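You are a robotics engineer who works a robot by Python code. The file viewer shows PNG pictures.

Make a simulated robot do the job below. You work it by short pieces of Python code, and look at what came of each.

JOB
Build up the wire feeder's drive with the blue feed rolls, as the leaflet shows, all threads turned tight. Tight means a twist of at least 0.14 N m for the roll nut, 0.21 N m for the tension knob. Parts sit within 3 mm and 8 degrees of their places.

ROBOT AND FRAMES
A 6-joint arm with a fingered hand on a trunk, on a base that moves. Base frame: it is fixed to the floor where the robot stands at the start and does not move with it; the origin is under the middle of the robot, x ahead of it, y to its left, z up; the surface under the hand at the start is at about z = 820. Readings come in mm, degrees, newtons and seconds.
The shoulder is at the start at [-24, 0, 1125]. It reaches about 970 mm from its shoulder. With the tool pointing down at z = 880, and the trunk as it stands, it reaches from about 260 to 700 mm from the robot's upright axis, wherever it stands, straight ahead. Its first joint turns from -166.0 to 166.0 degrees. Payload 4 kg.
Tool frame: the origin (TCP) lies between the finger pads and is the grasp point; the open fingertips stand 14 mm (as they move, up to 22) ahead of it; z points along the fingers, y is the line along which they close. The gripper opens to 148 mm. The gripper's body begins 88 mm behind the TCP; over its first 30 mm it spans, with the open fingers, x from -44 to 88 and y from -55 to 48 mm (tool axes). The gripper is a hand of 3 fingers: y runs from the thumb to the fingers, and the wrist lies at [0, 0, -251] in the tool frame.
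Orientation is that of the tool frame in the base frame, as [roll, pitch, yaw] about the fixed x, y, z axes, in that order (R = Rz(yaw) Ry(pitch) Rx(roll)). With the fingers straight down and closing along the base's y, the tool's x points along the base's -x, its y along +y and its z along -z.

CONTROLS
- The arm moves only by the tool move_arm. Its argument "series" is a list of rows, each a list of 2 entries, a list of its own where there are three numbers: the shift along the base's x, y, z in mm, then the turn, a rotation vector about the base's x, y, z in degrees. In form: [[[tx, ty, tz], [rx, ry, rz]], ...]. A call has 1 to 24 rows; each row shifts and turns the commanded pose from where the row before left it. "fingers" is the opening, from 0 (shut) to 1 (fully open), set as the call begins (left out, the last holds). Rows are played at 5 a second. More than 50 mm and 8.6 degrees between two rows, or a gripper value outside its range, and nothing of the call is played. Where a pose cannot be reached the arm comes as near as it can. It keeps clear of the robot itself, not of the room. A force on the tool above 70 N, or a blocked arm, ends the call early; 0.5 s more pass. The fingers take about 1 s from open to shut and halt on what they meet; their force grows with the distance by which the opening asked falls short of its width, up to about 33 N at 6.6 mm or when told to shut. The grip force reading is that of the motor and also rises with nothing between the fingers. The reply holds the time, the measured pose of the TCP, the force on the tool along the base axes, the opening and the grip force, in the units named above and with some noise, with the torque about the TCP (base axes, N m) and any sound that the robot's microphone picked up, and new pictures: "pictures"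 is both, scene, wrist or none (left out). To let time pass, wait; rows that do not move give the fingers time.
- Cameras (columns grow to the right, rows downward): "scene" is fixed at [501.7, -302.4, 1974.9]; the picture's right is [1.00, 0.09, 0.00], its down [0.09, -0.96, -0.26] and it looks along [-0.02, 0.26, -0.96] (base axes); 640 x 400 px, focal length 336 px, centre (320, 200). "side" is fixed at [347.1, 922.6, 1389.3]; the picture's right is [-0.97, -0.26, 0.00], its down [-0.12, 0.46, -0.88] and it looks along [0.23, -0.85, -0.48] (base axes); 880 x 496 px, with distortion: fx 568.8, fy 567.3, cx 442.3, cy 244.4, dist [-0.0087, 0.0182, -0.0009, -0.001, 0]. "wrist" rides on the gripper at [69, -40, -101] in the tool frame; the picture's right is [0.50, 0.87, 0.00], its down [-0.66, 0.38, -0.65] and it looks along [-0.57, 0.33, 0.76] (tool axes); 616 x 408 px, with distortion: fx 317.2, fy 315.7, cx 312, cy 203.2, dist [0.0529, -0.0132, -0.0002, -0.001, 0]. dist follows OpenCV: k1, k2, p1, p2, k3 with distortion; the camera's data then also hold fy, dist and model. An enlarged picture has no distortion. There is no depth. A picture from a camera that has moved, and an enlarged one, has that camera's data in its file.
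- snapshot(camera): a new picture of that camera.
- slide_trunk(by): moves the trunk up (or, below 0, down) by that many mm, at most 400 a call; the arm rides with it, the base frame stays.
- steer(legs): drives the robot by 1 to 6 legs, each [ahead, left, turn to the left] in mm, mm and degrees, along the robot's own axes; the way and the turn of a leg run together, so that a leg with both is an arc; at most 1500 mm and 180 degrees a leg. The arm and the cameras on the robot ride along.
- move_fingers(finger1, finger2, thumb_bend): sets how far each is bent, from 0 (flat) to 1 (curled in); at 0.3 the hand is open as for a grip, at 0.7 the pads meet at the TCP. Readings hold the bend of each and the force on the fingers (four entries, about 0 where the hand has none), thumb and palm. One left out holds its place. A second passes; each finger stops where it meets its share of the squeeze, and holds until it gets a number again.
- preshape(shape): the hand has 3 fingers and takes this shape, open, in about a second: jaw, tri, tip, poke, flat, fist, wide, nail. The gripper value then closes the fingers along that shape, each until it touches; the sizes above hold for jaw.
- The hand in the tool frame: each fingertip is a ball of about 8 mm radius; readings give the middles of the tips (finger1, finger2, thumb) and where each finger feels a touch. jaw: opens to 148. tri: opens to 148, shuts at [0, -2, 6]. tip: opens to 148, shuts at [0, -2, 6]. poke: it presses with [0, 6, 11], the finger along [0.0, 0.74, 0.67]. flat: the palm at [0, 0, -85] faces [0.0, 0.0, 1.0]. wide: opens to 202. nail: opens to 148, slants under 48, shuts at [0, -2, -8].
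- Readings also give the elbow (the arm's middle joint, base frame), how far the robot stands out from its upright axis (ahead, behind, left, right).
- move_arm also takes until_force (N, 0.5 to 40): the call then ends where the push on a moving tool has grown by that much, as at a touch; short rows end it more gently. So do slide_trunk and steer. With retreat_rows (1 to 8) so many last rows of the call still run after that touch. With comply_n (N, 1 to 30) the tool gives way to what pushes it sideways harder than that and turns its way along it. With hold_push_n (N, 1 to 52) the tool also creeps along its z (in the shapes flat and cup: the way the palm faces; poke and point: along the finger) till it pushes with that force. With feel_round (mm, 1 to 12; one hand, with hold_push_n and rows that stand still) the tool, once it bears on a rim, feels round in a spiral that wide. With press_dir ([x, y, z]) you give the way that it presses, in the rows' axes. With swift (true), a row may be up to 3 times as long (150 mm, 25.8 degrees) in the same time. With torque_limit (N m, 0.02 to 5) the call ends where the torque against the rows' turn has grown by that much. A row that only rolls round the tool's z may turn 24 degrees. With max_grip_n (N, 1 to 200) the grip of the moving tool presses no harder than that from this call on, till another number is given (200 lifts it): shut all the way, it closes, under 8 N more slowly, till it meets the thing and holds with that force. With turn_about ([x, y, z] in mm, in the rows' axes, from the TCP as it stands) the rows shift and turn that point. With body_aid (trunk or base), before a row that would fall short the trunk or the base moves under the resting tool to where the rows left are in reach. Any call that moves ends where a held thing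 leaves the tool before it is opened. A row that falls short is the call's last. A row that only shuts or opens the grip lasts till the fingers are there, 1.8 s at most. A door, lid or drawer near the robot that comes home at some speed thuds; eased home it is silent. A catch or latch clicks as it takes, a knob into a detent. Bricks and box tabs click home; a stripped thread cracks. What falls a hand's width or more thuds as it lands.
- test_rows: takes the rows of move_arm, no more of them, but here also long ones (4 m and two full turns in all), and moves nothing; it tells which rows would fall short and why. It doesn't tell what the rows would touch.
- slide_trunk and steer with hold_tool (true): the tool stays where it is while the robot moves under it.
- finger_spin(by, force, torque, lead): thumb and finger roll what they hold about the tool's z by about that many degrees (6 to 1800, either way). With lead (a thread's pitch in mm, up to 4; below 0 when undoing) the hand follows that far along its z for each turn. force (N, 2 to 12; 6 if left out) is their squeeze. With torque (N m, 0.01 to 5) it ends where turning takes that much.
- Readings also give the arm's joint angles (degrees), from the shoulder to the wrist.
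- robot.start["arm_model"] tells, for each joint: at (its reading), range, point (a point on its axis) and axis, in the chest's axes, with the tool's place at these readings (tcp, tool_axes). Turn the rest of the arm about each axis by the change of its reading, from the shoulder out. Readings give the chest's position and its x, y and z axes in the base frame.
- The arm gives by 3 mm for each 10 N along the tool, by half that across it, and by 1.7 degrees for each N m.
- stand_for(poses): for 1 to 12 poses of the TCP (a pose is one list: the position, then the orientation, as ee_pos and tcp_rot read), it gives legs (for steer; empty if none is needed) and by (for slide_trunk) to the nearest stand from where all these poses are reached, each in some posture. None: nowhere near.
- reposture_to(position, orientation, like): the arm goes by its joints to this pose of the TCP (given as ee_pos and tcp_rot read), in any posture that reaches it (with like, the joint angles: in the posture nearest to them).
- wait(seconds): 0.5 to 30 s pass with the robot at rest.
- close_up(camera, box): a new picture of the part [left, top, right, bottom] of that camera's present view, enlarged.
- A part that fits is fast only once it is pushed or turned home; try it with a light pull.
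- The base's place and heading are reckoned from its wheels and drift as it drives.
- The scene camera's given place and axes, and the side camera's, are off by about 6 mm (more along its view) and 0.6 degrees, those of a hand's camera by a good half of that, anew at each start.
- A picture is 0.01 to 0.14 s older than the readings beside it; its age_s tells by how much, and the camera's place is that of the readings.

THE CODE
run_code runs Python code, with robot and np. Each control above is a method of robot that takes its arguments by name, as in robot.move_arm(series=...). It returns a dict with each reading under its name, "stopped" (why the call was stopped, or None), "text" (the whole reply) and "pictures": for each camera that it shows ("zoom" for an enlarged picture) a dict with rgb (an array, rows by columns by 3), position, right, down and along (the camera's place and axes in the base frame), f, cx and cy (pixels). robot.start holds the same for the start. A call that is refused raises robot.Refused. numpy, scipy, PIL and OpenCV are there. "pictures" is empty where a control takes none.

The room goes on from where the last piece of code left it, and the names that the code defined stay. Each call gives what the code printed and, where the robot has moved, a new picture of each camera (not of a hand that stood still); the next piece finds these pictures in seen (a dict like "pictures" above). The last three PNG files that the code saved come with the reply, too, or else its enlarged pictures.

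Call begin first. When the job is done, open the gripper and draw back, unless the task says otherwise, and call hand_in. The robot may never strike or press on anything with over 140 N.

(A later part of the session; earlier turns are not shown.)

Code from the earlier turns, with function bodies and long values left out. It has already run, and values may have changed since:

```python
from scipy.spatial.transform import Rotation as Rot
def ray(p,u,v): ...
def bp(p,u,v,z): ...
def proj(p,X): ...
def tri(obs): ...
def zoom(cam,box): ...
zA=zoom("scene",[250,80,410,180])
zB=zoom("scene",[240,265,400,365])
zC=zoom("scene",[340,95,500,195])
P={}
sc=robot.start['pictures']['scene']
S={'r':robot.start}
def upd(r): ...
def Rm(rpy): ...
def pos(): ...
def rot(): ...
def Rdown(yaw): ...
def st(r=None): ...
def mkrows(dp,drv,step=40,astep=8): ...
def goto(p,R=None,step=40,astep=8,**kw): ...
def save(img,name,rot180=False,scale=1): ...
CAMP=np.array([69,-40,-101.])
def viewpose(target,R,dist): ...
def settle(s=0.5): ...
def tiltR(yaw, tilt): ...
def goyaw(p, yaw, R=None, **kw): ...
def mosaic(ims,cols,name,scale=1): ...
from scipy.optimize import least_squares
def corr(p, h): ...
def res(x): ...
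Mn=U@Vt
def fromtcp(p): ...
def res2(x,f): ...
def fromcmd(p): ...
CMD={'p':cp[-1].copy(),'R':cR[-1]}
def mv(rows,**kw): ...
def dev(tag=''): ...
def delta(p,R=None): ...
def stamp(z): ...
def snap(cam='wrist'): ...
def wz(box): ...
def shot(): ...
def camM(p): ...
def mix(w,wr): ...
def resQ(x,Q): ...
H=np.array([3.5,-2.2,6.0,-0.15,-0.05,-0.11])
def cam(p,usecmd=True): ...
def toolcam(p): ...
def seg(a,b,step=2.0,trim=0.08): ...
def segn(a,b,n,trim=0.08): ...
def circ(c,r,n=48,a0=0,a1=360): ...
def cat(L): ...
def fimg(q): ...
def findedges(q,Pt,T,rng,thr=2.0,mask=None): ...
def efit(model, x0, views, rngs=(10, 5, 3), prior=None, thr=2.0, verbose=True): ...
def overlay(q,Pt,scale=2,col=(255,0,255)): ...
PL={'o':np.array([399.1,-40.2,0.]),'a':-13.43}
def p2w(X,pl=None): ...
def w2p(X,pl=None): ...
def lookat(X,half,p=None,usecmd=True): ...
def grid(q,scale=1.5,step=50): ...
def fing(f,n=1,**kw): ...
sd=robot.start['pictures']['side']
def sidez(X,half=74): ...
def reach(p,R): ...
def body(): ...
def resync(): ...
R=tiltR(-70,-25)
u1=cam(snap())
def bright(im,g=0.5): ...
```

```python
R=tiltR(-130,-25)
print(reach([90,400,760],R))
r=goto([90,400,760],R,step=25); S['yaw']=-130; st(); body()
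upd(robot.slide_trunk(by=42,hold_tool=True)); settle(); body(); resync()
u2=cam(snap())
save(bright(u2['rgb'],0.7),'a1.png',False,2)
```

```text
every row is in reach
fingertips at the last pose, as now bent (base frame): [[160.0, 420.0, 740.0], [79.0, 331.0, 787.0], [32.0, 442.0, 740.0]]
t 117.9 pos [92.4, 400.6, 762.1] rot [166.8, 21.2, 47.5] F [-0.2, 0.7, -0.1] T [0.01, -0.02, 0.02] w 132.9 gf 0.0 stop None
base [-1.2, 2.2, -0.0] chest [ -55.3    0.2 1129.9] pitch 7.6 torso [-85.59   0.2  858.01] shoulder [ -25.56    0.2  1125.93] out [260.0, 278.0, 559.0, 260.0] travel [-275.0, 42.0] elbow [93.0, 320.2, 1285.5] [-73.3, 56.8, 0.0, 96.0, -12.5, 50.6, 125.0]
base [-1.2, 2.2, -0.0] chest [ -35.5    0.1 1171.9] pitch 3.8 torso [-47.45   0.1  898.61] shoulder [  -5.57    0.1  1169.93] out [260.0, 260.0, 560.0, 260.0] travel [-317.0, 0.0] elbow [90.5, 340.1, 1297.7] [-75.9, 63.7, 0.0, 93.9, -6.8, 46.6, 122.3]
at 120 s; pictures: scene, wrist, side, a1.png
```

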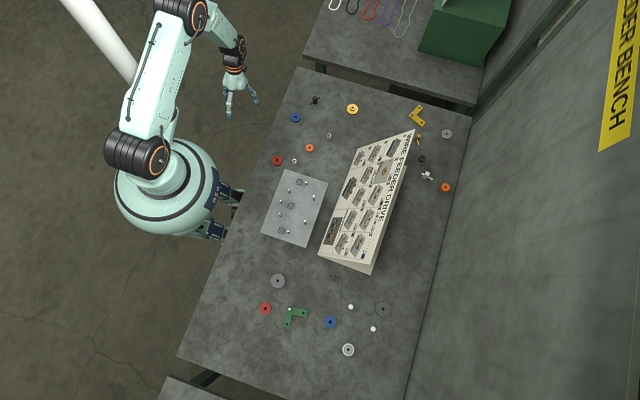

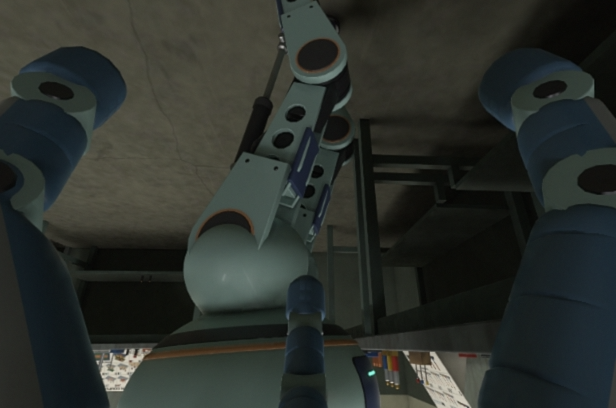

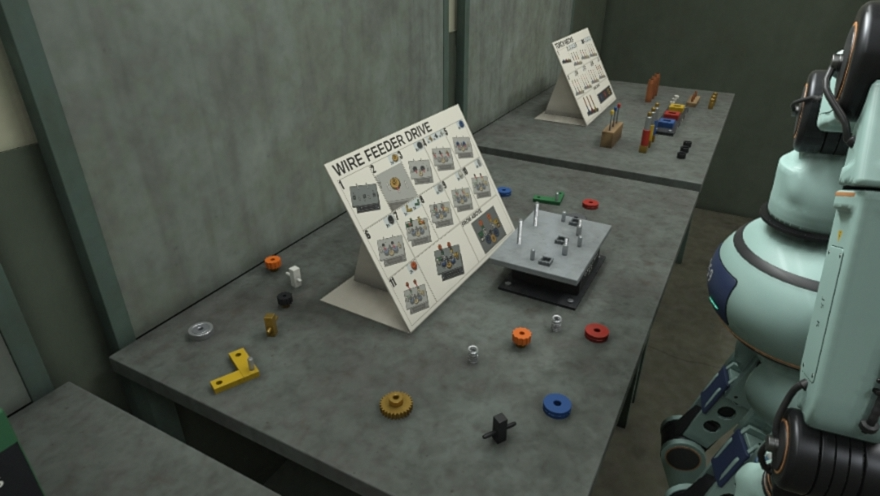

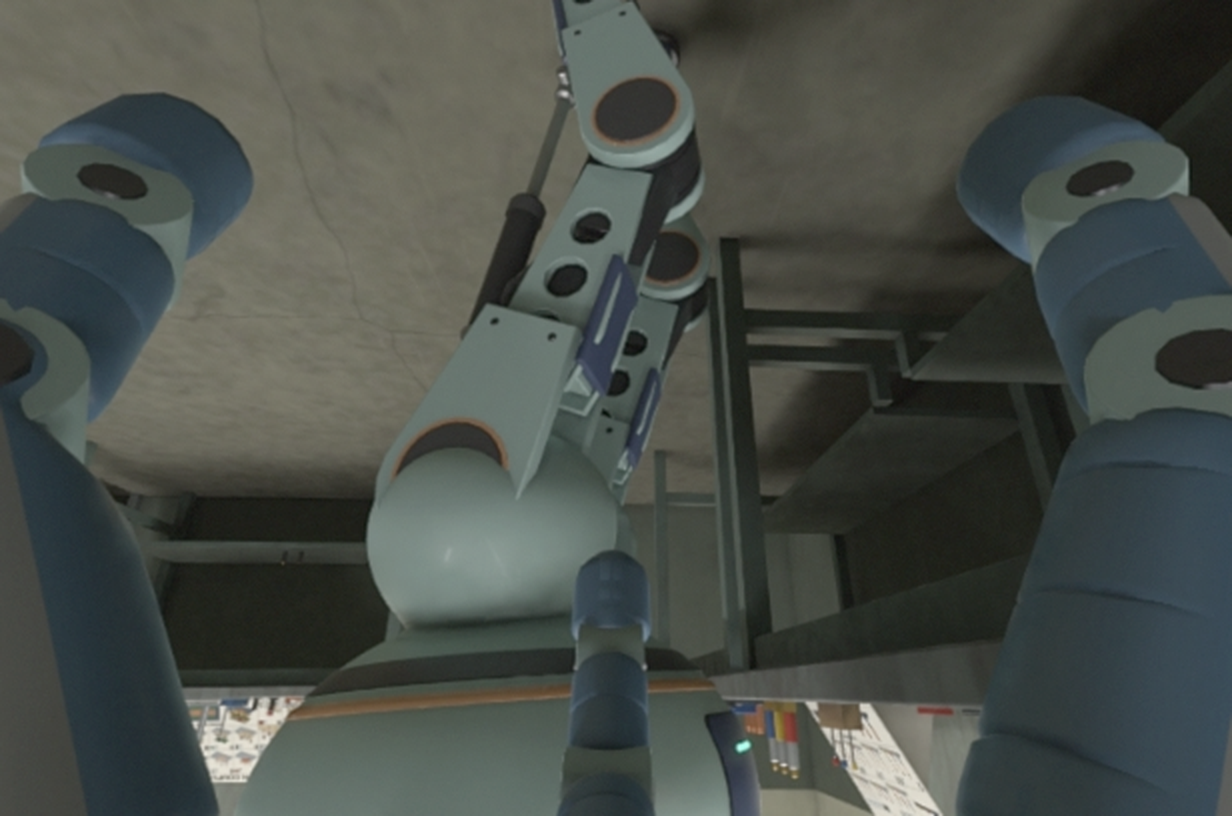

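```python
c0=np.array([-47.5,0,899]); o=u2['position']; print(o)
for u,v in [(715,685),(690,655),(670,645),(760,790),(288,720),(350,660),(385,642),(240,810),(622,520),(368,540),(660,375),(635,270),(693,110)]:
    o,d=ray(u2,u/2,v/2); t=((c0-o)[:2]@d[:2])/(d[:2]@d[:2]); X_=o+d*t; print((u,v),X_, 'r',np.linalg.norm((X_-c0)[:2]).round(0))
print('leg foot',w2p(bp(u2,730/2,240/2,0)),w2p(bp(u2,712/2,280/2,0)))
fing(0.5)
goto([100,400,1020],R); goyaw([330,250,1020],-44); st(); body()
```

```text
[113.61 507.51 814.33]
(715, 685) [ 91.07  -6.08 809.31] r 139.0
(690, 655) [ 73.41  -9.4  788.99] r 121.0
(670, 645) [ 58.29 -11.28 781.84] r 106.0
(760, 790) [117.53   1.28 872.29] r 165.0
(288, 720) [-177.09   90.3   829.98] r 158.0
(350, 660) [-156.52   66.83  794.13] r 128.0
(385, 642) [-140.92   52.23  781.85] r 107.0
(240, 810) [-186.4   103.03  876.37] r 173.0
(622, 520) [ 20.   -12.16 683.38] r 69.0
(368, 540) [-158.36   68.72  711.25] r 130.0
(660, 375) [ 54.54 -11.61 548.84] r 103.0
(635, 270) [ 31.13 -12.47 427.95] r 80.0
(693, 110) [ 96.68  -4.76 229.77] r 144.0
leg foot [-140.36 -530.05    0.  ] [-150.51 -664.21    0.  ]
t 126.5 pos [331.8, 250.3, 1021.3] rot [179.9, -0.4, 135.9] F [-0.5, -0.2, 0.2] T [0.0, 0.02, 0.03] w 73.9 gf 0.2 stop None
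base [-1.2, 2.2, -0.0] chest [ -35.5    0.1 1171.9] pitch 3.8 torso [-47.45   0.07 898.61] shoulder [  -5.57    0.1  1169.93] out [409.0, 260.0, 350.0, 260.0] travel [-317.0, 0.0] elbow [134.2, 88.0, 1508.9] [-37.1, 17.2, 0.0, 118.8, -2.9, 41.0, -6.7]
at 126 s; pictures: scene, wrist, side
```

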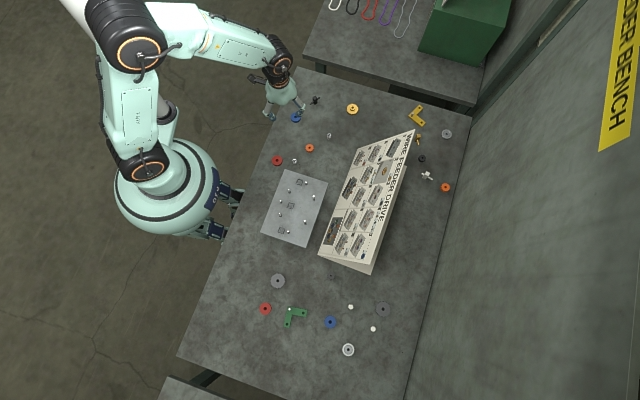

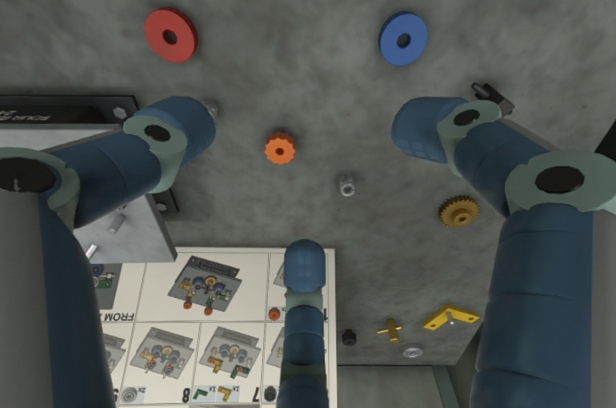

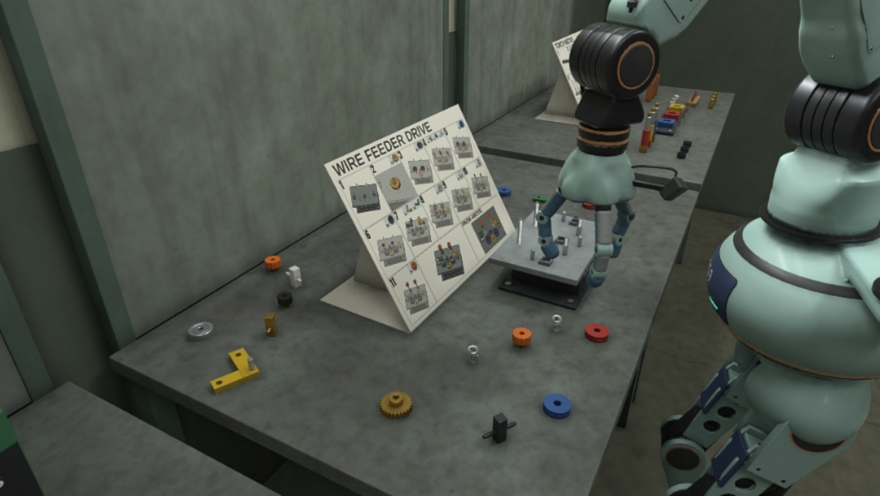

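```python
a=zoom('scene',[170,150,290,260]); save(bright(a['rgb'],0.7),'a1.png',scale=1.5)
zs1=zoom('side',[170,240,340,400]); save(zs1['rgb'],'a2.png',scale=1.3)
zs2=zoom('side',[250,160,470,340]); save(zs2['rgb'],'a3.png',scale=1.3)
print(proj(sc,[[0,0,0],[260,0,0],[0,-260,0]]))
```

```text
[[240.68 231.29]
 [284.14 235.36]
 [233.61 275.93]]
at 126 s; pictures: a1.png, a2.png, a3.png
```

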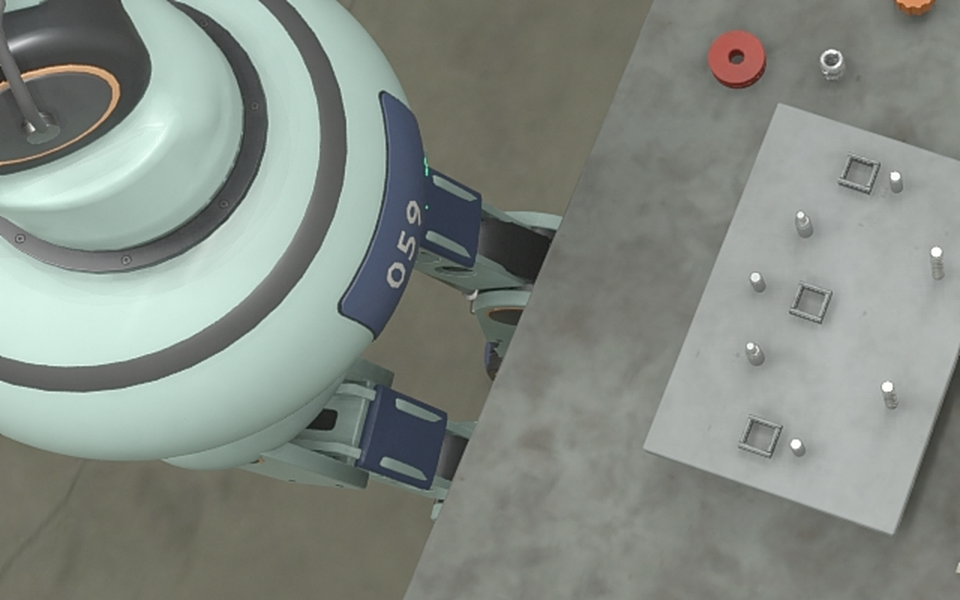

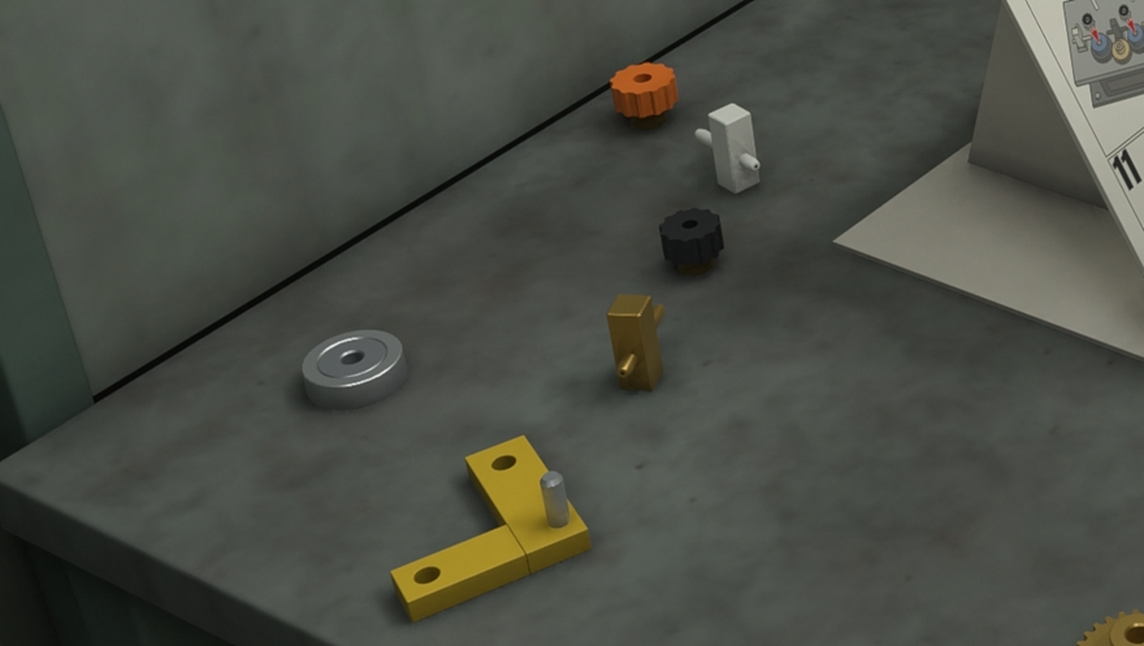

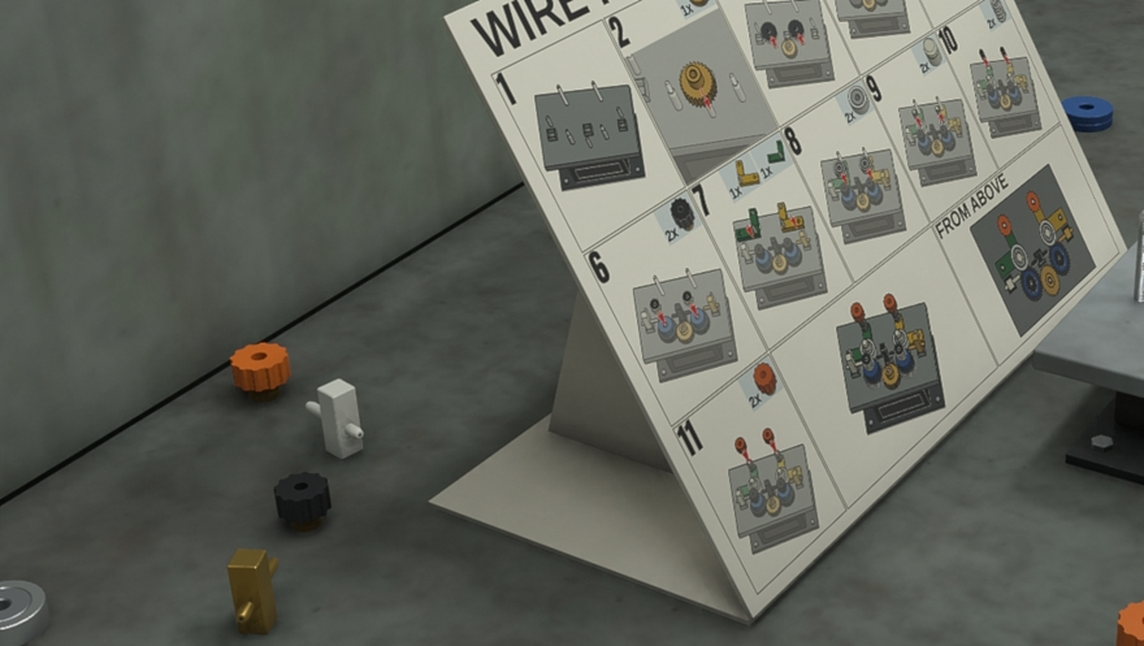

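```python
CMD['R']=rot(); resync()
fing(1.0)
WL=[]
for p,yaw in [([400,330,1030],-44),([520,420,1010],-60),([480,470,1000],-85)]:
    goyaw(p,yaw); settle(); a=snap()
    WL.append((cam(a),lookat([840,260,830],110,a)))
zsP=zoom('side',[480,190,630,310]); zcP=zoom('scene',[240,155,350,260])
mosaic([w[1]['rgb'] for w in WL],2,'m.png',1.5); mosaic([zsP['rgb'],zcP['rgb']],2,'m2.png')
```

```text
at 133 s; pictures: scene, wrist, side, m.png, m2.png
```

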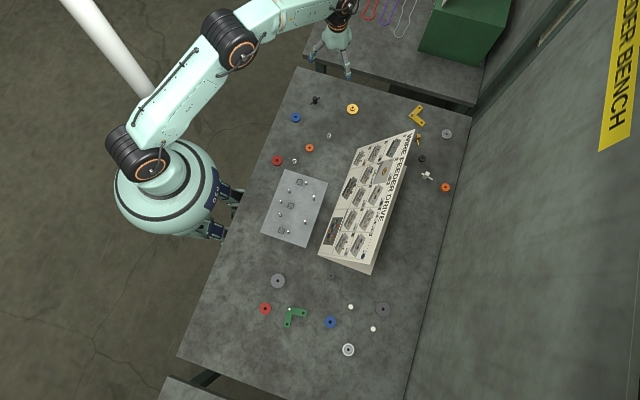

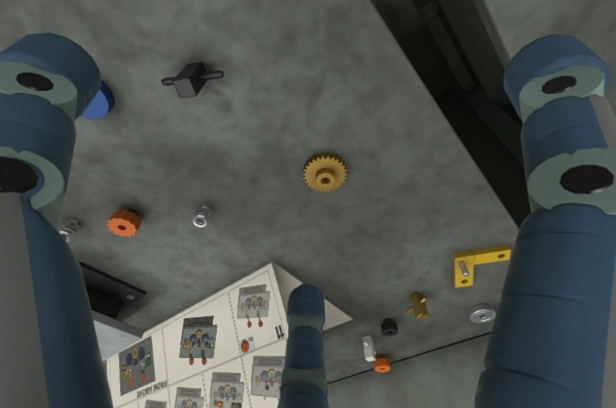

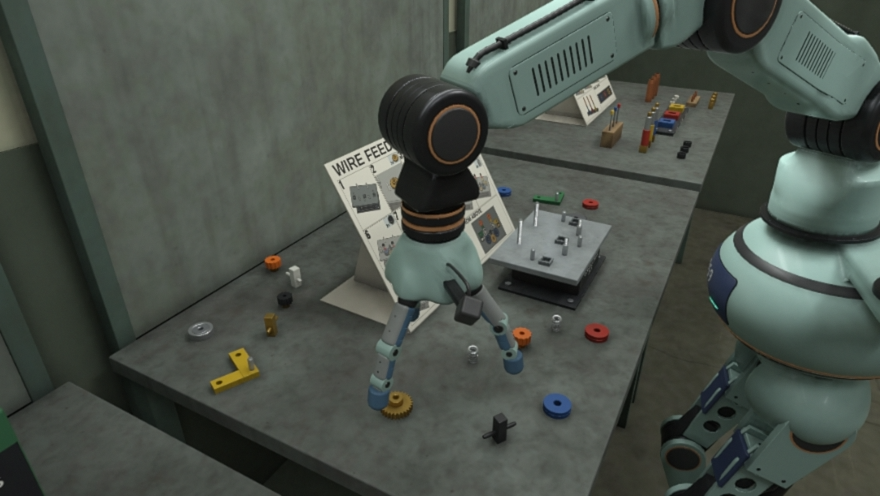

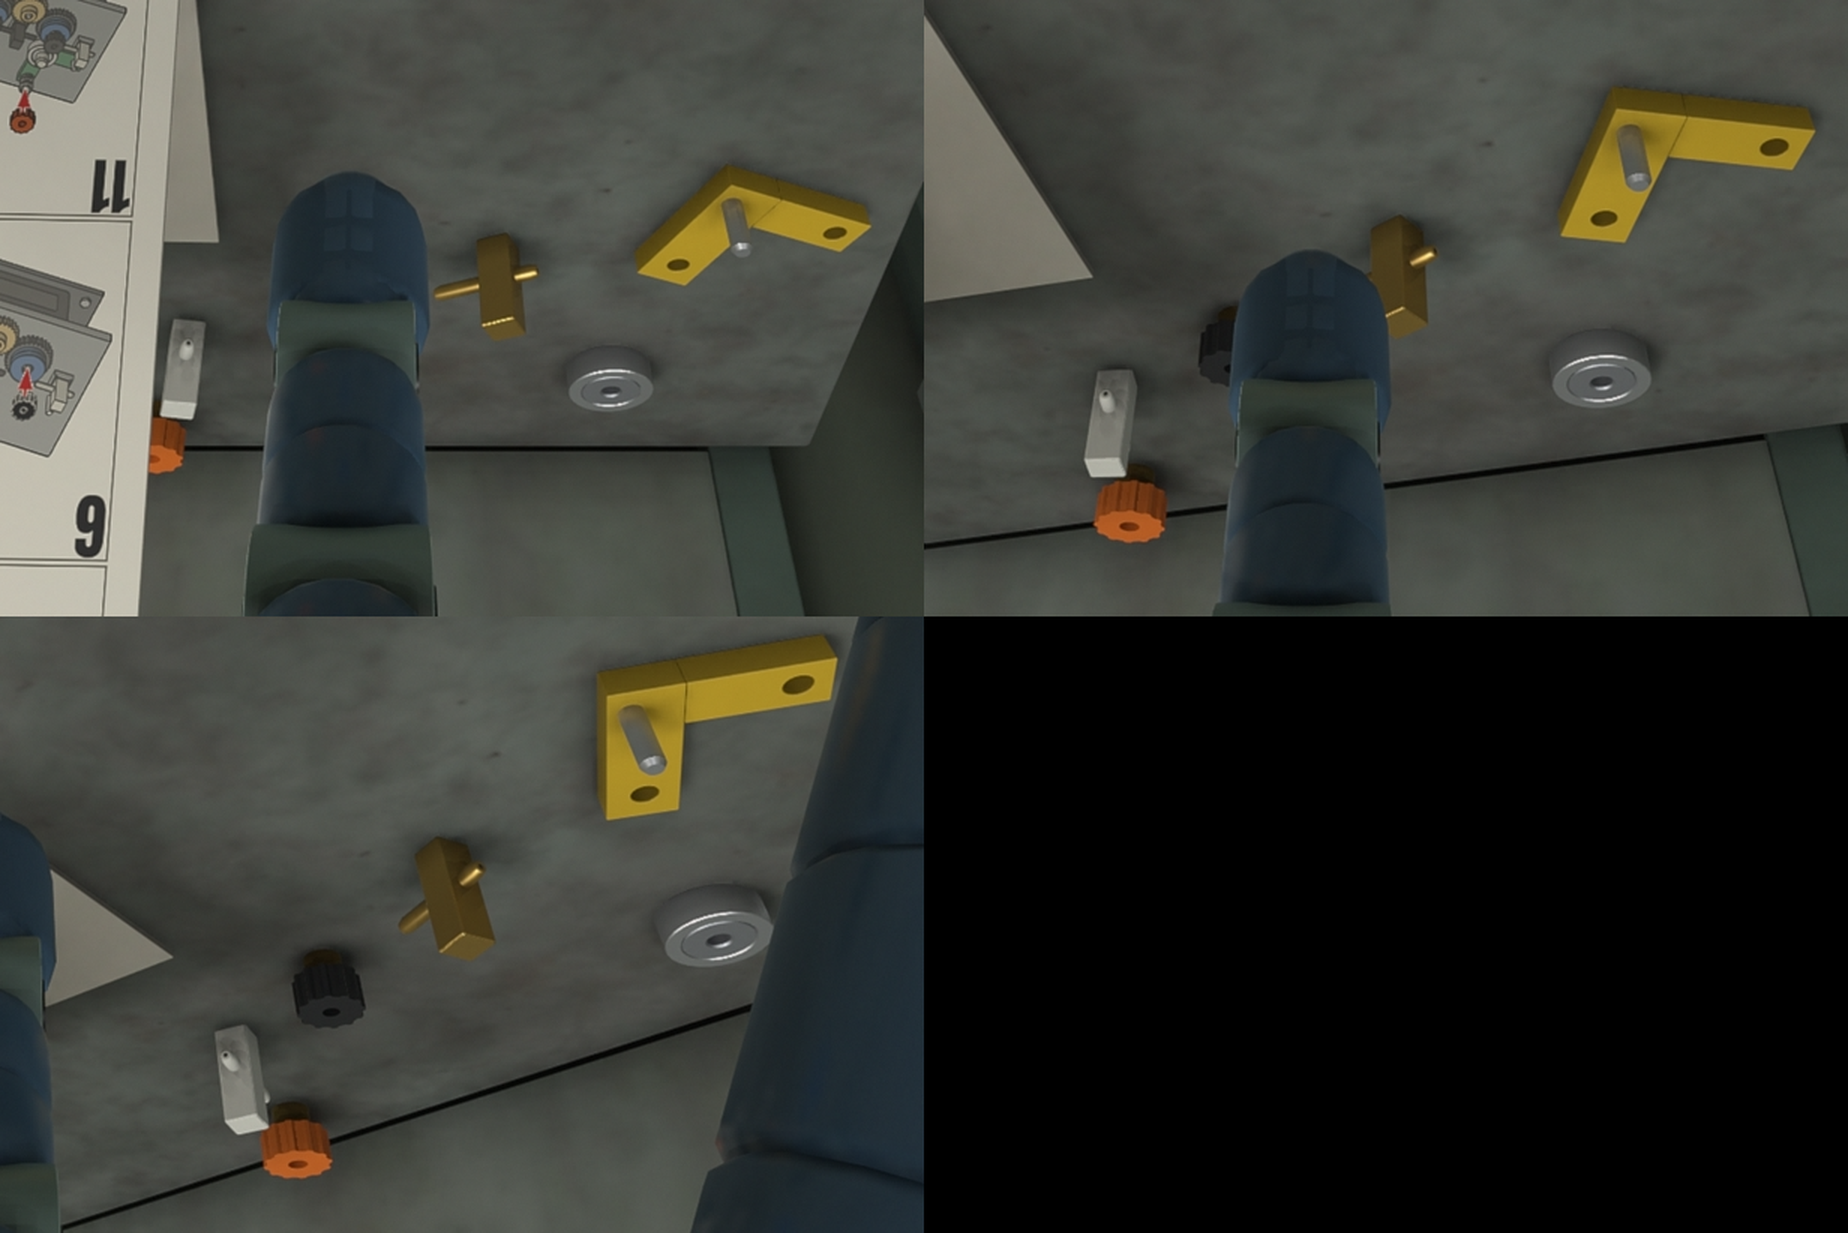

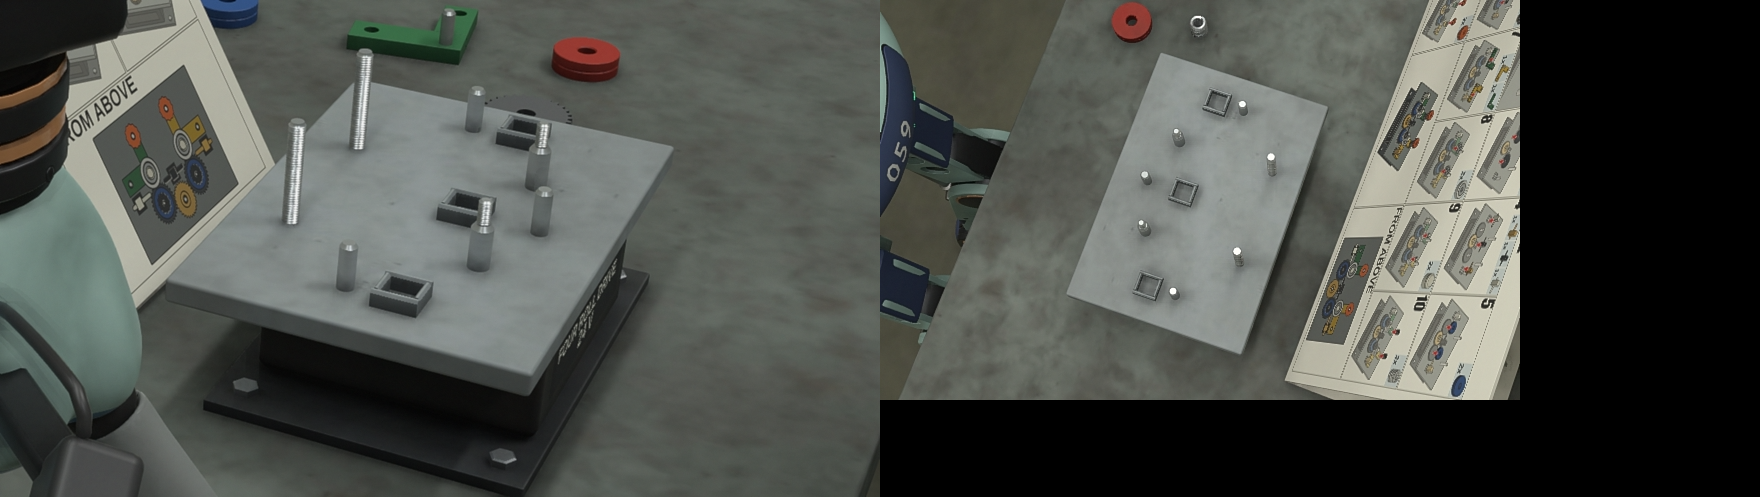

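```python
PIN={'A':[-58.7,0,910.5],'RL':[-44.3,43.1,921.5],'RR':[-44.3,-43.1,921.5],'PL':[0,88.2,910.5],'PR':[0,-88.2,910.5],'SL':[43.3,43.2,938.7],'SR':[43.3,-43.2,938.7]}
sP=dict(SL=(297,122),SR=(366,51),PL=(349,245),PR=(477,89),RL=(486,200),RR=(545,125),A=(544,189))
cP=dict(SL=(391,157),SR=(357,251),PL=(363,105),PR=(294,291),RL=(296,132),RR=(261,223),A=(265,176))
def un(d,s,ox=0,oy=0): return {k:((u-ox+.5)/s-.5,(v-oy+.5)/s-.5) for k,(u,v) in d.items()}
fo=[(WL[0][1],None,un(dict(h2=(678,264),h1=(835,233),pin=(742,249),bear=(611,391),brass=(505,329),white=(178,410)),1.5)),
(WL[1][1],None,un(dict(h2=(1604,218),h1=(1774,147),pin=(1638,184),bear=(1602,382),white=(1105,467),knob=(1129,526),flap=(1092,277)),1.5,924)),
(WL[2][1],None,un(dict(h2=(645,793),h1=(798,684),pin=(654,766),bear=(719,940),brass=(468,945),nut=(331,1012),white=(247,1124),knob=(298,1164),flap=(172,957)),1.5,0,616.5)),
(zs1,0,un(dict(h2=(504,462),h1=(427,575),pin=(552,477),bear=(352,357),brass=(630,305),nut=(690,224),white=(730,113),knob=(642,78),flap=(834,241)),1.3)),
(zC,1,dict(pin=(291,74),h1=(319,51),h2=(326,110),bear=(427,155),nut=(329,252),knob=(421,369),brass=(316,162),white=(350,313))),
(zsP,0,sP),(zcP,1,cP)]
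fn=['h2','h1','pin','bear','brass','white','knob','flap','nut']
F0=np.array([tri([(q,*d[n]) for q,c,d in fo if n in d])[0] for n in fn])
def rf(x):
    o=[];F=x[12:].reshape(-1,3)
    for q,c,d in fo:
        qq=q if c is None else corr(q,x[6*c:6*c+6])
        for n,uv in d.items(): o+=list((proj(qq,p2w(PIN[n]) if n in PIN else F[fn.index(n)])[0]-uv)*(0.5 if c is None else 1))
    return np.r_[o,x[0:3]/6,x[3:6]/.6,x[6:9]/6,x[9:12]/.6]
s=least_squares(rf,np.r_[np.zeros(12),F0.ravel()]); print(np.std(s.fun),s.x[:12])
HS,HC=s.x[:6],s.x[6:12]; PL0={'o':PL['o'].copy(),'a':PL['a']}
FAR={n:w2p(x) for n,x in zip(fn,s.x[12:].reshape(-1,3))}; print(FAR)
def fix(q,camname):
    # fixed camera expressed in the plate frame
    q=corr(q,HS if camname=='side' else HC); Rz=Rot.from_euler('z',-PL0['a'],degrees=True)
    q['position']=w2p(q['position'],PL0)
    for k in('right','down','along'): q[k]=Rz.apply(q[k])
    return q
SD=fix(sd,'side'); SC=fix(sc,'scene')
za=fix(zoom('scene',[300,120,440,280]),'scene')
zs2f=fix(zs2,'side')
for (a,b) in [((414,129),(325,164)),((373,273),(459,104)),((319,255),(515,231)),((357,148),(411,331))]:
    print(tri([(SC,*a),(SD,*b)]))
for (u,v) in [(433,23),(320,361),(189,338),(289,72)]: print([bp(za,u,v,z) for z in (828,1085)])
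print('flap',bp(za,322,387,823),bp(za,411,114,823))
print('table',[bp(SC,u,v,822) for u,v in [(297,67),(178,355),(473,115),(404,399)]])
for n,p,u,v,h in [('guide_black',zA,260,70,42),('brassgear',zA,410,110,20),('blue1',zA,183,148,10),('spring1',zA,315,222,20),('knob1',zA,238,271,22),('red1',zA,108,322,10),('spring2',zA,178,324,20),
 ('gear1',zB,151,63,8),('nut1',zB,364,42,20),('red2',zB,101,174,10),('green_pin',zB,198,177,30),('green_h1',zB,253,192,8),('green_h2',zB,188,237,8),('blue2',zB,361,228,10),('cap1',zB,443,167,15),('cap2',zB,533,256,15),('gear2',zB,572,176,8),('bearing1',zB,433,339,10)]:
    P[n]=bp(fix(p,'scene'),u,v,822+h); print(n,P[n])
```

```text
0.5196783527802199 [-2.57  3.56 -6.91  0.14 -0.07 -0.12 -0.12 -2.08 -9.79 -0.04 -0.12 -0.04]
{'h2': array([322.89, 479.35, 829.94]), 'h1': array([300.4 , 537.48, 829.74]), 'pin': array([279.84, 493.47, 849.99]), 'bear': array([423.55, 462.67, 832.37]), 'brass': array([322.56, 407.58, 857.7 ]), 'white': array([387.89, 274.48, 858.65]), 'knob': array([464.49, 251.31, 844.37]), 'flap': array([315.98, 294.44, 823.95]), 'nut': array([359.82, 334.24, 841.9 ])}
(array([ 271.93,  294.58, 1086.12]), [[0.3, -0.1], [0.5, 0.2]])
(array([ 271.59, -143.81, 1080.54]), [[-1.7, 0.2], [-2.1, -0.4]])
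(array([ 114.4 , -119.15,  825.51]), [[-0.5, 0.0], [-0.9, -0.1]])
(array([122.55, 301.12, 828.53]), [[0.2, -0.0], [0.4, 0.1]])
[array([307.44, 445.61, 828.  ]), array([ 274.86,  295.13, 1085.  ])]
[array([290.03, -92.76, 828.  ]), array([ 261.31, -123.65, 1085.  ])]
[array([ 111.93, -120.94,  828.  ]), array([ 122.78, -145.56, 1085.  ])]
[array([124.98, 298.65, 828.  ]), array([ 132.93,  180.82, 1085.  ])]
flap [ 303.05 -124.46  823.  ] [314.72 294.98 823.  ]
table [array([-210.96,  562.77,  822.  ]), array([-206.66, -562.62,  822.  ]), array([503.4 , 579.17, 822.  ]), array([ 507.13, -450.39,  822.  ])]
guide_black [-87.75 430.26 864.  ]
brassgear [ 56.71 448.62 842.  ]
blue1 [-136.81  346.05  832.  ]
spring1 [  8.07 308.74 842.  ]
knob1 [-42.99 238.28 844.  ]
red1 [-141.34  156.83  832.  ]
spring2 [-77.72 172.21 842.  ]
gear1 [  13.53 -244.32  830.  ]
nut1 [ 176.37 -171.12  842.  ]
red2 [   6.44 -340.04  832.  ]
green_pin [  83.6  -315.11  852.  ]
green_h1 [ 128.57 -313.14  830.  ]
green_h2 [  90.44 -362.71  830.  ]
blue2 [ 220.54 -310.77  832.  ]
cap1 [ 268.64 -244.38  837.  ]
cap2 [ 357.26 -285.91  837.  ]
gear2 [ 371.18 -217.02  830.  ]
bearing1 [ 300.71 -370.99  832.  ]
at 133 s; pictures: 290_zoom.png
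```

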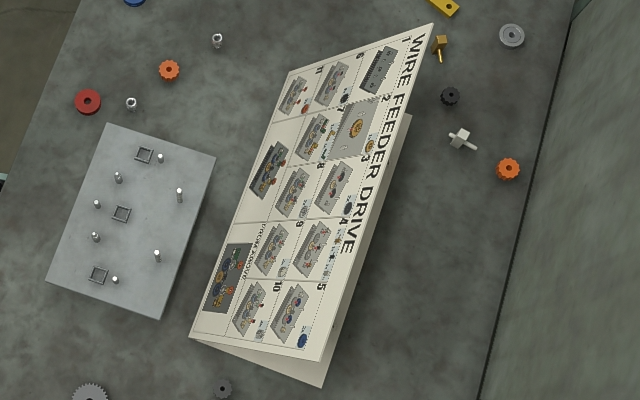

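```python
am=robot.start['arm_model']; pts=np.array(am['point'])
L1=np.linalg.norm(pts[3]-pts[1]); L2=np.linalg.norm(pts[5]-pts[3]); print(L1,L2,np.linalg.norm(np.array(am['tcp'])-pts[5]))
LC=np.array([[124,299,825],[112,-121,825],[262,-124,1085],[274,295,1085.]])
def dleaf(X):
    X=np.atleast_2d(X); e1=LC[1]-LC[0]; e2=LC[3]-LC[0]
    a=np.clip((X-LC[0])@e1/(e1@e1),0,1); b=np.clip((X-LC[0])@e2/(e2@e2),0,1)
    return np.linalg.norm(X-(LC[0]+a[:,None]*e1+b[:,None]*e2),axis=1)-3
def elbow(Sh,W):
    d=np.linalg.norm(W-Sh); n=(W-Sh)/d; up=np.array([0,0,1.])-n*n[2]; up/=np.linalg.norm(up)
    a=(L1**2-L2**2+d*d)/(2*d); return Sh+a*n+np.sqrt(max(L1**2-a*a,0))*up
def armclear(Sh,T,zax):
    W=T-251*zax; E=elbow(Sh,W)
    t=np.linspace(0,1,25)[:,None]
    fa=(dleaf(W+(E-W)*t)-48).min(); wr=dleaf(W)[0]-58
    s=np.linspace(0,220,23); rad=np.interp(s,[0,20,50,90,130,160,220],[35,50,62,52,52,36,42])
    hd=(dleaf(T-s[:,None]*zax)-rad).min()
    return min(fa,wr,hd),np.linalg.norm(W-Sh)
def lean(th,ph): 
    th,ph=np.radians([th,ph]); return -np.array([np.sin(th)*np.cos(ph),np.sin(th)*np.sin(ph),np.cos(th)])
TG={'brass':[322.6,407.6,856],'white':[387.9,274.5,856],'nut2':[359.8,334.2,841],'bear2':[423.5,462.7,836],'knob2':[464.5,251.3,843],'yel':[280,493,850],'gear2':[371,-217,836],'cap2':[357,-286,837],'nut1':[176,-171,841],'cap1':[268.6,-244,837],'bear1':[301,-371,836]}
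for ub in (-351,-335):
  print('shoulder u',ub)
  for n,T in TG.items():
    T=np.array(T,float); best=None
    for th in range(0,60,2):
        c=[]
        for vb in (range(200,760,20) if T[1]>0 else range(-600,-100,20)):
            for ph in (range(0,360,10) if th else [0]):
                Sh=np.array([ub,vb,1170.]); z=lean(th,ph)
                if np.linalg.norm(T-251*z-Sh)>716: continue
                cl,d=armclear(Sh,T,z)
                if cl>12: c.append((round(min(cl,30)-max(0,d-705)*.5,1),round(cl),round(d),vb,ph))
        if c: print(n,'lean',th,max(c),'vb range',min(x[3] for x in c),max(x[3] for x in c)); break
```

```text
376.3631358143356 347.7023152065571 250.6947546320026
shoulder u -351
brass lean 0 (30.0, 64, 703, 600, 0) vb range 200 640
white lean 18 (np.float64(10.5), 12, 708, 420, 120) vb range 420 460
nut2 lean 4 (np.float64(14.8), 18, 712, 440, 120) vb range 340 480
bear2 lean 16 (np.float64(26.8), 118, 711, 460, 180) vb range 380 540
knob2 lean 38 (np.float64(9.7), 15, 715, 440, 140) vb range 420 440
yel lean 0 (30.0, 138, 681, 740, 0) vb range 200 740
gear2 lean 4 (np.float64(27.8), 46, 709, -220, 180) vb range -300 -120
cap2 lean 0 (np.float64(26.1), 115, 713, -300, 0) vb range -340 -220
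nut1 lean 28 (np.float64(12.9), 13, 659, -600, 290) vb range -600 -120
cap1 lean 0 (30.0, 58, 700, -560, 0) vb range -580 -120
bear1 lean 0 (30.0, 188, 696, -600, 0) vb range -600 -120
shoulder u -335
brass lean 0 (30.0, 64, 700, 640, 0) vb range 200 680
white lean 14 (np.float64(7.6), 12, 714, 440, 110) vb range 440 440
nut2 lean 2 (np.float64(16.9), 17, 706, 460, 110) vb range 380 520
bear2 lean 12 (np.float64(26.6), 119, 712, 460, 180) vb range 400 540
knob2 lean 36 (np.float64(15.1), 20, 716, 380, 130) vb range 340 500
yel lean 0 (30.0, 138, 669, 240, 0) vb range 200 740
gear2 lean 0 (np.float64(27.1), 48, 711, -220, 0) vb range -300 -140
cap2 lean 0 (30.0, 124, 703, -380, 0) vb range -440 -140
nut1 lean 28 (np.float64(12.9), 13, 646, -600, 290) vb range -600 -120
cap1 lean 0 (30.0, 58, 696, -580, 0) vb range -600 -120
bear1 lean 0 (30.0, 188, 681, -600, 0) vb range -600 -120
at 133 s; pictures: none, as the robot has not moved
```

```python
ZT=821.8
def Rz(a): return Rot.from_euler('z',a,degrees=True)
def Rof(psi,th=0,ph=0):
    ax=np.array([-np.sin(np.radians(ph)),np.cos(np.radians(ph)),0])
    return Rz(PL['a'])*Rot.from_rotvec(ax*th,degrees=True)*Rdown(psi-30)
CMD['var']=np.array([.3,.3,.3]); S['psi']=-85+30-PL['a']; S['lean']=np.zeros(2); S['lastread']=None
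def kal(z,var=0.5):
    K=CMD['var']/(CMD['var']+var); CMD['p']=CMD['p']+K*(z-CMD['p']); CMD['var']=(1-K)*CMD['var']
def mv(rows,quiet=False,**kw):
    kw.setdefault('pictures','none'); r=None
    for i in range(0,len(rows),24):
        rr=rows[i:i+24]; p0=CMD['p'].copy()
        r=upd(robot.move_arm(series=rr,**kw))
        d=np.sum([a for a,b in rr],0)
        CMD['p']=CMD['p']+d
        for a,b in rr: CMD['R']=Rot.from_rotvec(b,degrees=True)*CMD['R']
        special=any(k in kw for k in('hold_push_n','comply_n','feel_round'))
        if r['stopped'] or special or 'short' in r['text']:
            if np.linalg.norm(d[:2])<0.5 and 'feel_round' not in kw and 'comply_n' not in kw and np.linalg.norm((pos()-CMD['p'])[:2])<3:
                CMD['p'][2]=pos()[2]; CMD['var']=CMD['var']+[.1,.1,.5]
            else:
                CMD['p']=pos(); CMD['var']=np.array([.5,.5,.5])
            if any(np.linalg.norm(b)>0.01 for a,b in rr) or 'comply_n' in kw: CMD['R']=rot()
            if r['stopped'] or 'short' in r['text']:
                if not quiet: print('STOPPED',r['stopped'],[l for l in r['text'].split('\n') if 'short' in l])
                break
        elif np.linalg.norm(d)>0.6 and np.linalg.norm(r['wrist_force'])<2.5:
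            CMD['var']=CMD['var']+0.005+ (0.002*np.linalg.norm(d))**2; kal(pos())
            if np.linalg.norm(pos()-CMD['p'])>4: print('WARN off by',pos()-CMD['p'])
    return r
def here(): return w2p(CMD['p'])
def rowsto(Pp,psi=None,th=None,ph=0,step=40,astep=8):
    psi=S['psi'] if psi is None else psi
    l1=S['lean'] if th is None else th*np.array([np.cos(np.radians(ph)),np.sin(np.radians(ph))])
    dp=p2w(np.array(Pp,float))-CMD['p']
    n=int(max(1,np.ceil(np.linalg.norm(dp)/step),np.ceil((abs(psi-S['psi'])+np.linalg.norm(l1-S['lean'])+0.01)/astep)))
    rows=[];R0=CMD['R']
    for i in range(1,n+1):
        l=S['lean']+(l1-S['lean'])*i/n
        R1=Rof(S['psi']+(psi-S['psi'])*i/n,np.linalg.norm(l),np.degrees(np.arctan2(l[1],l[0])))
        rows.append([(dp/n).tolist(),(R1*R0.inv()).as_rotvec(degrees=True).tolist()]); R0=R1
    return rows,psi,l1
def go(Pp,psi=None,th=None,ph=0,step=40,astep=7.5,test=True,**kw):
    rows,psi,l1=rowsto(Pp,psi,th,ph,step,astep)
    if test and len(rows)<=24:
        t=robot.test_rows(series=rows)['text']
        if not t.startswith('every row'): raise RuntimeError(t)
    r=mv(rows,**kw); S['psi']=psi; S['lean']=l1
    if r['stopped'] and 'until_force' not in kw: raise RuntimeError('stopped: '+r['text'])
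    return r
def rel(d,step=40,**kw):
    return mv(mkrows(Rz(PL['a']).apply(d),np.zeros(3),step),**kw)
def up(z,step=30,**kw): return rel([0,0,z-CMD['p'][2]],step,**kw)
def sp(r=None):
    r=r or S['r']; Ri=Rz(-PL['a'])
    print('t',r['t'],'P',w2p(r['ee_pos']).round(1),'cmd',here().round(1),'F',Ri.apply(r['wrist_force']).round(1),'T',Ri.apply(r['ft_torque']),'w',r['gripper_width'],'gf',r['grip_force'],'stop',r['stopped'],[l for l in r['text'].split('\n') if 'sound' in l or 'hear' in l])
def toplate(q):
    q=dict(q); q['position']=w2p(q['position']); Ri=Rz(-PL['a'])
    for k in('right','down','along'): q[k]=Ri.apply(q[k])
    return q
_mixk=mix((.25,0,.75),(1,1,0))
def pc(p): return toplate(corr(_mixk(p),H))
def wide(): return pc(snap())
def look(X,half=60):
    a=S.get('wq') 
    a=dict(robot.start['pictures']['wrist']); a['position']=CMD['p']+CMD['R'].apply(CAMP); a['right'],a['down'],a['along']=(CMD['R'].as_matrix()@Mn).T
    c=proj(toplate(corr(a,H)),X)[0]; hw=max(half,52); hh=hw*408/616
    c=np.clip(c,[hw,hh],[616-hw,408-hh])
    raw=wz([c[0]-hw,c[1]-hh,c[0]+hw,c[1]+hh]); q=pc(raw); q['raw']=raw; return q
def fixedlook(camname,X,half=None):
    q0=SD if camname=='side' else SC; W,Hh=(880,496) if camname=='side' else (640,400)
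    hw=half or W/12+1; hh=hw*Hh/W; c=np.clip(proj(q0,X)[0],[hw,hh],[W-hw,Hh-hh])
    return fix(zoom(camname,[c[0]-hw,c[1]-hh,c[0]+hw,c[1]+hh]),camname)
def opening(w,**kw): return fing(np.clip(w/148.,0,1),**kw)
T=P['brassgear']
opening(70)
go([T[0]-30,T[1],960],psi=30); go([T[0]-20,T[1]-10,885]); settle(); sp()
q1=look([T[0],T[1],832]); 
go([T[0],T[1],885],psi=-60); settle(); q2=look([T[0],T[1],832]); q3=fixedlook('side',T)
mosaic([q1['rgb'],q2['rgb']],2,'m.png',1.5)
```

```text
t 138.7 P [ 35.4 436.7 884.5] cmd [ 36.5 438.6 885.3] F [ 0.7 -0.2 -0.1] T [ 0.01 -0.01  0.01] w 70.0 gf 0.0 stop None []
at 142 s; pictures: scene, wrist, side, m.png
```

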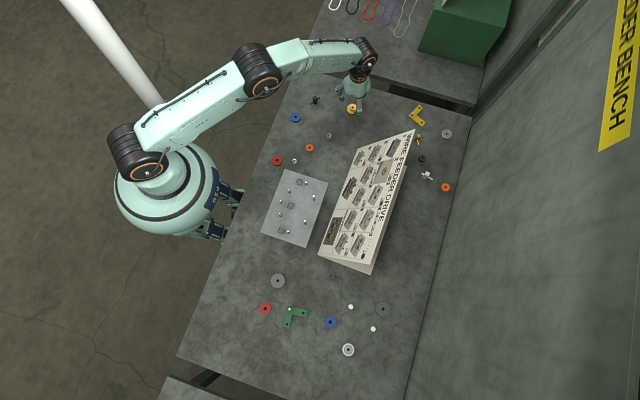

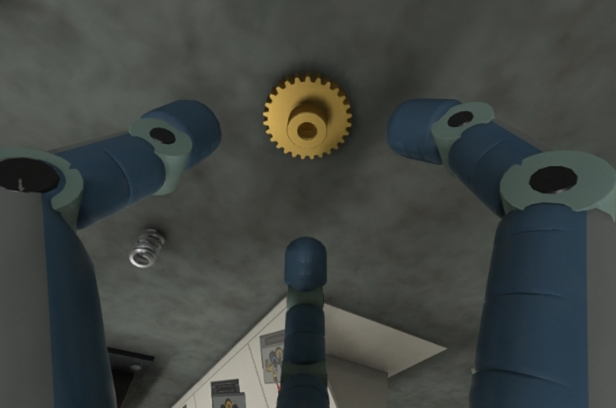

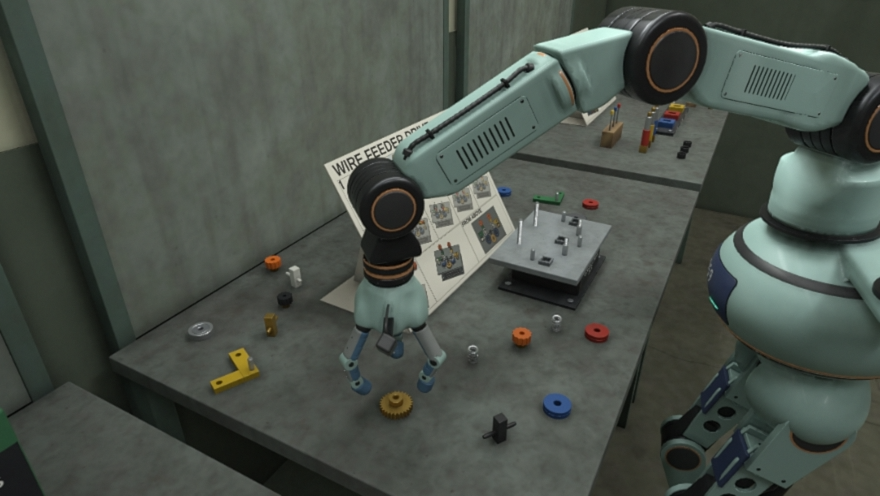

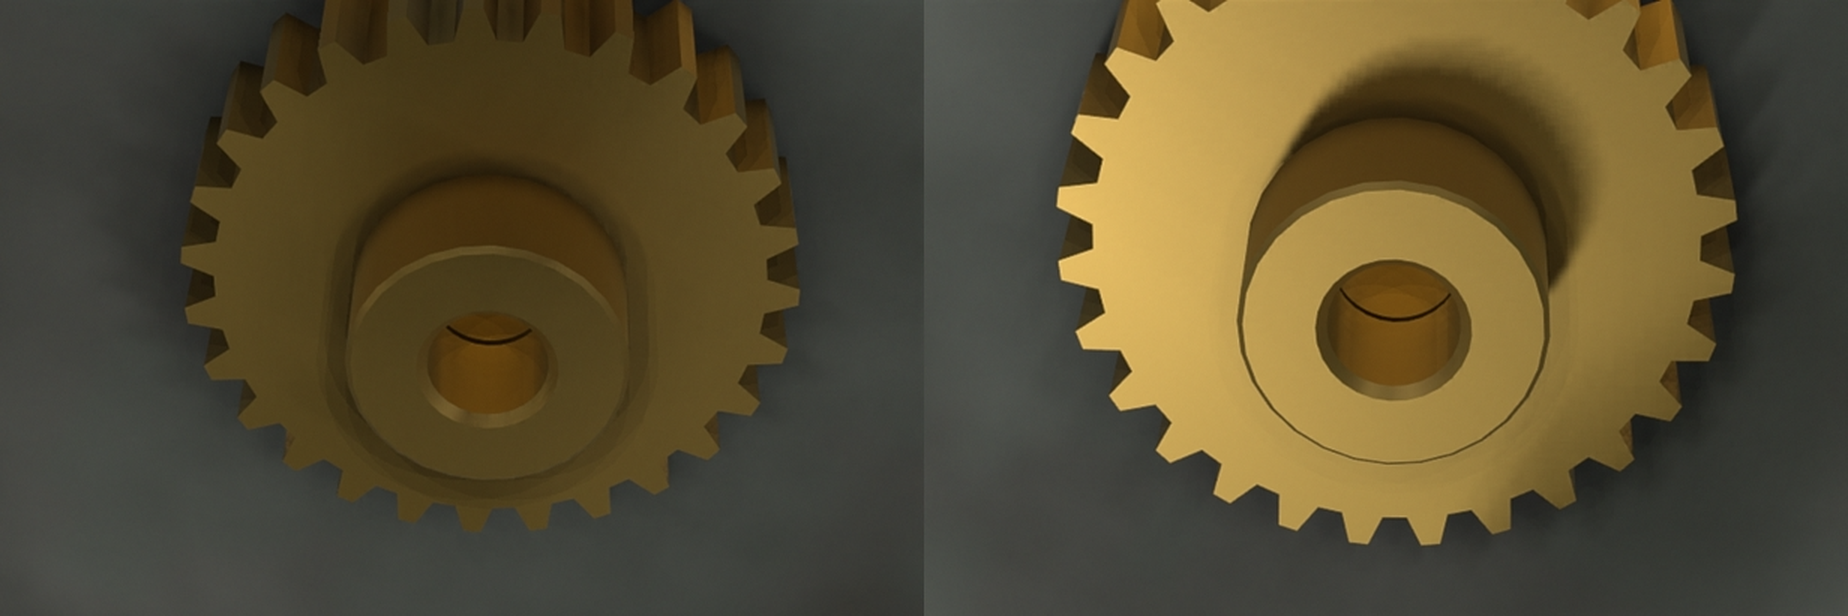

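```python
def U(u,v,s=1.5,ox=0,oy=0): return ((u-ox+.5)/s-.5,(v-oy+.5)/s-.5)
Xh,e=tri([(q1,*U(489,368)),(q2,*U(1393,329,ox=924))]); print(Xh,e)
Xg,e=tri([(q1,*U(491,255)),(q2,*U(1398,229,ox=924))])
m=lambda x,q:cat([circ(x[:3],x[3]),circ(x[:3],x[4])])
x=efit(m,[*Xh,9.6,4.9],[q1,q2],rngs=(8,4,2))
# tooth tips
tips=[(1057,196),(1059,271),(1079,339),(1115,404),(1164,456),(1223,499),(1289,528),(1359,544),(1430,544),(1502,532),(1568,506),(1629,466),(1676,414),(1712,351),(1733,284),(1736,208),(1720,135),(1074,123)]
for z in (829,830,831,832):
    Y=np.array([bp(q2,*U(u,v,ox=924),z) for u,v in tips])
    s=least_squares(lambda c:np.linalg.norm(Y[:,:2]-c[:2],axis=1)-c[2],[x[0],x[1],22]); an=np.sort(np.degrees(np.arctan2(Y[:,1]-s.x[1],Y[:,0]-s.x[0])))
    print(z,s.x,360/np.median(np.diff(an)))
mosaic([overlay(q,m(x,q)[0],1.5) for q in (q1,q2)],2,'m.png')
```

```text
[ 56.07 450.21 839.29] [[-0.2, 0.2], [-0.2, -0.3]]
fit [ 56.14 450.15 839.49   9.58   4.97] n 173 of 192 med 0.18 inl 0.94
829 [ 56.3  449.86  22.68] 27.062218159480416
830 [ 56.07 450.31  22.53] 27.062218160352018
831 [ 55.83 450.76  22.38] 27.062218153493205
832 [ 55.6  451.21  22.23] 27.06221816091651
at 142 s; pictures: m.png
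```

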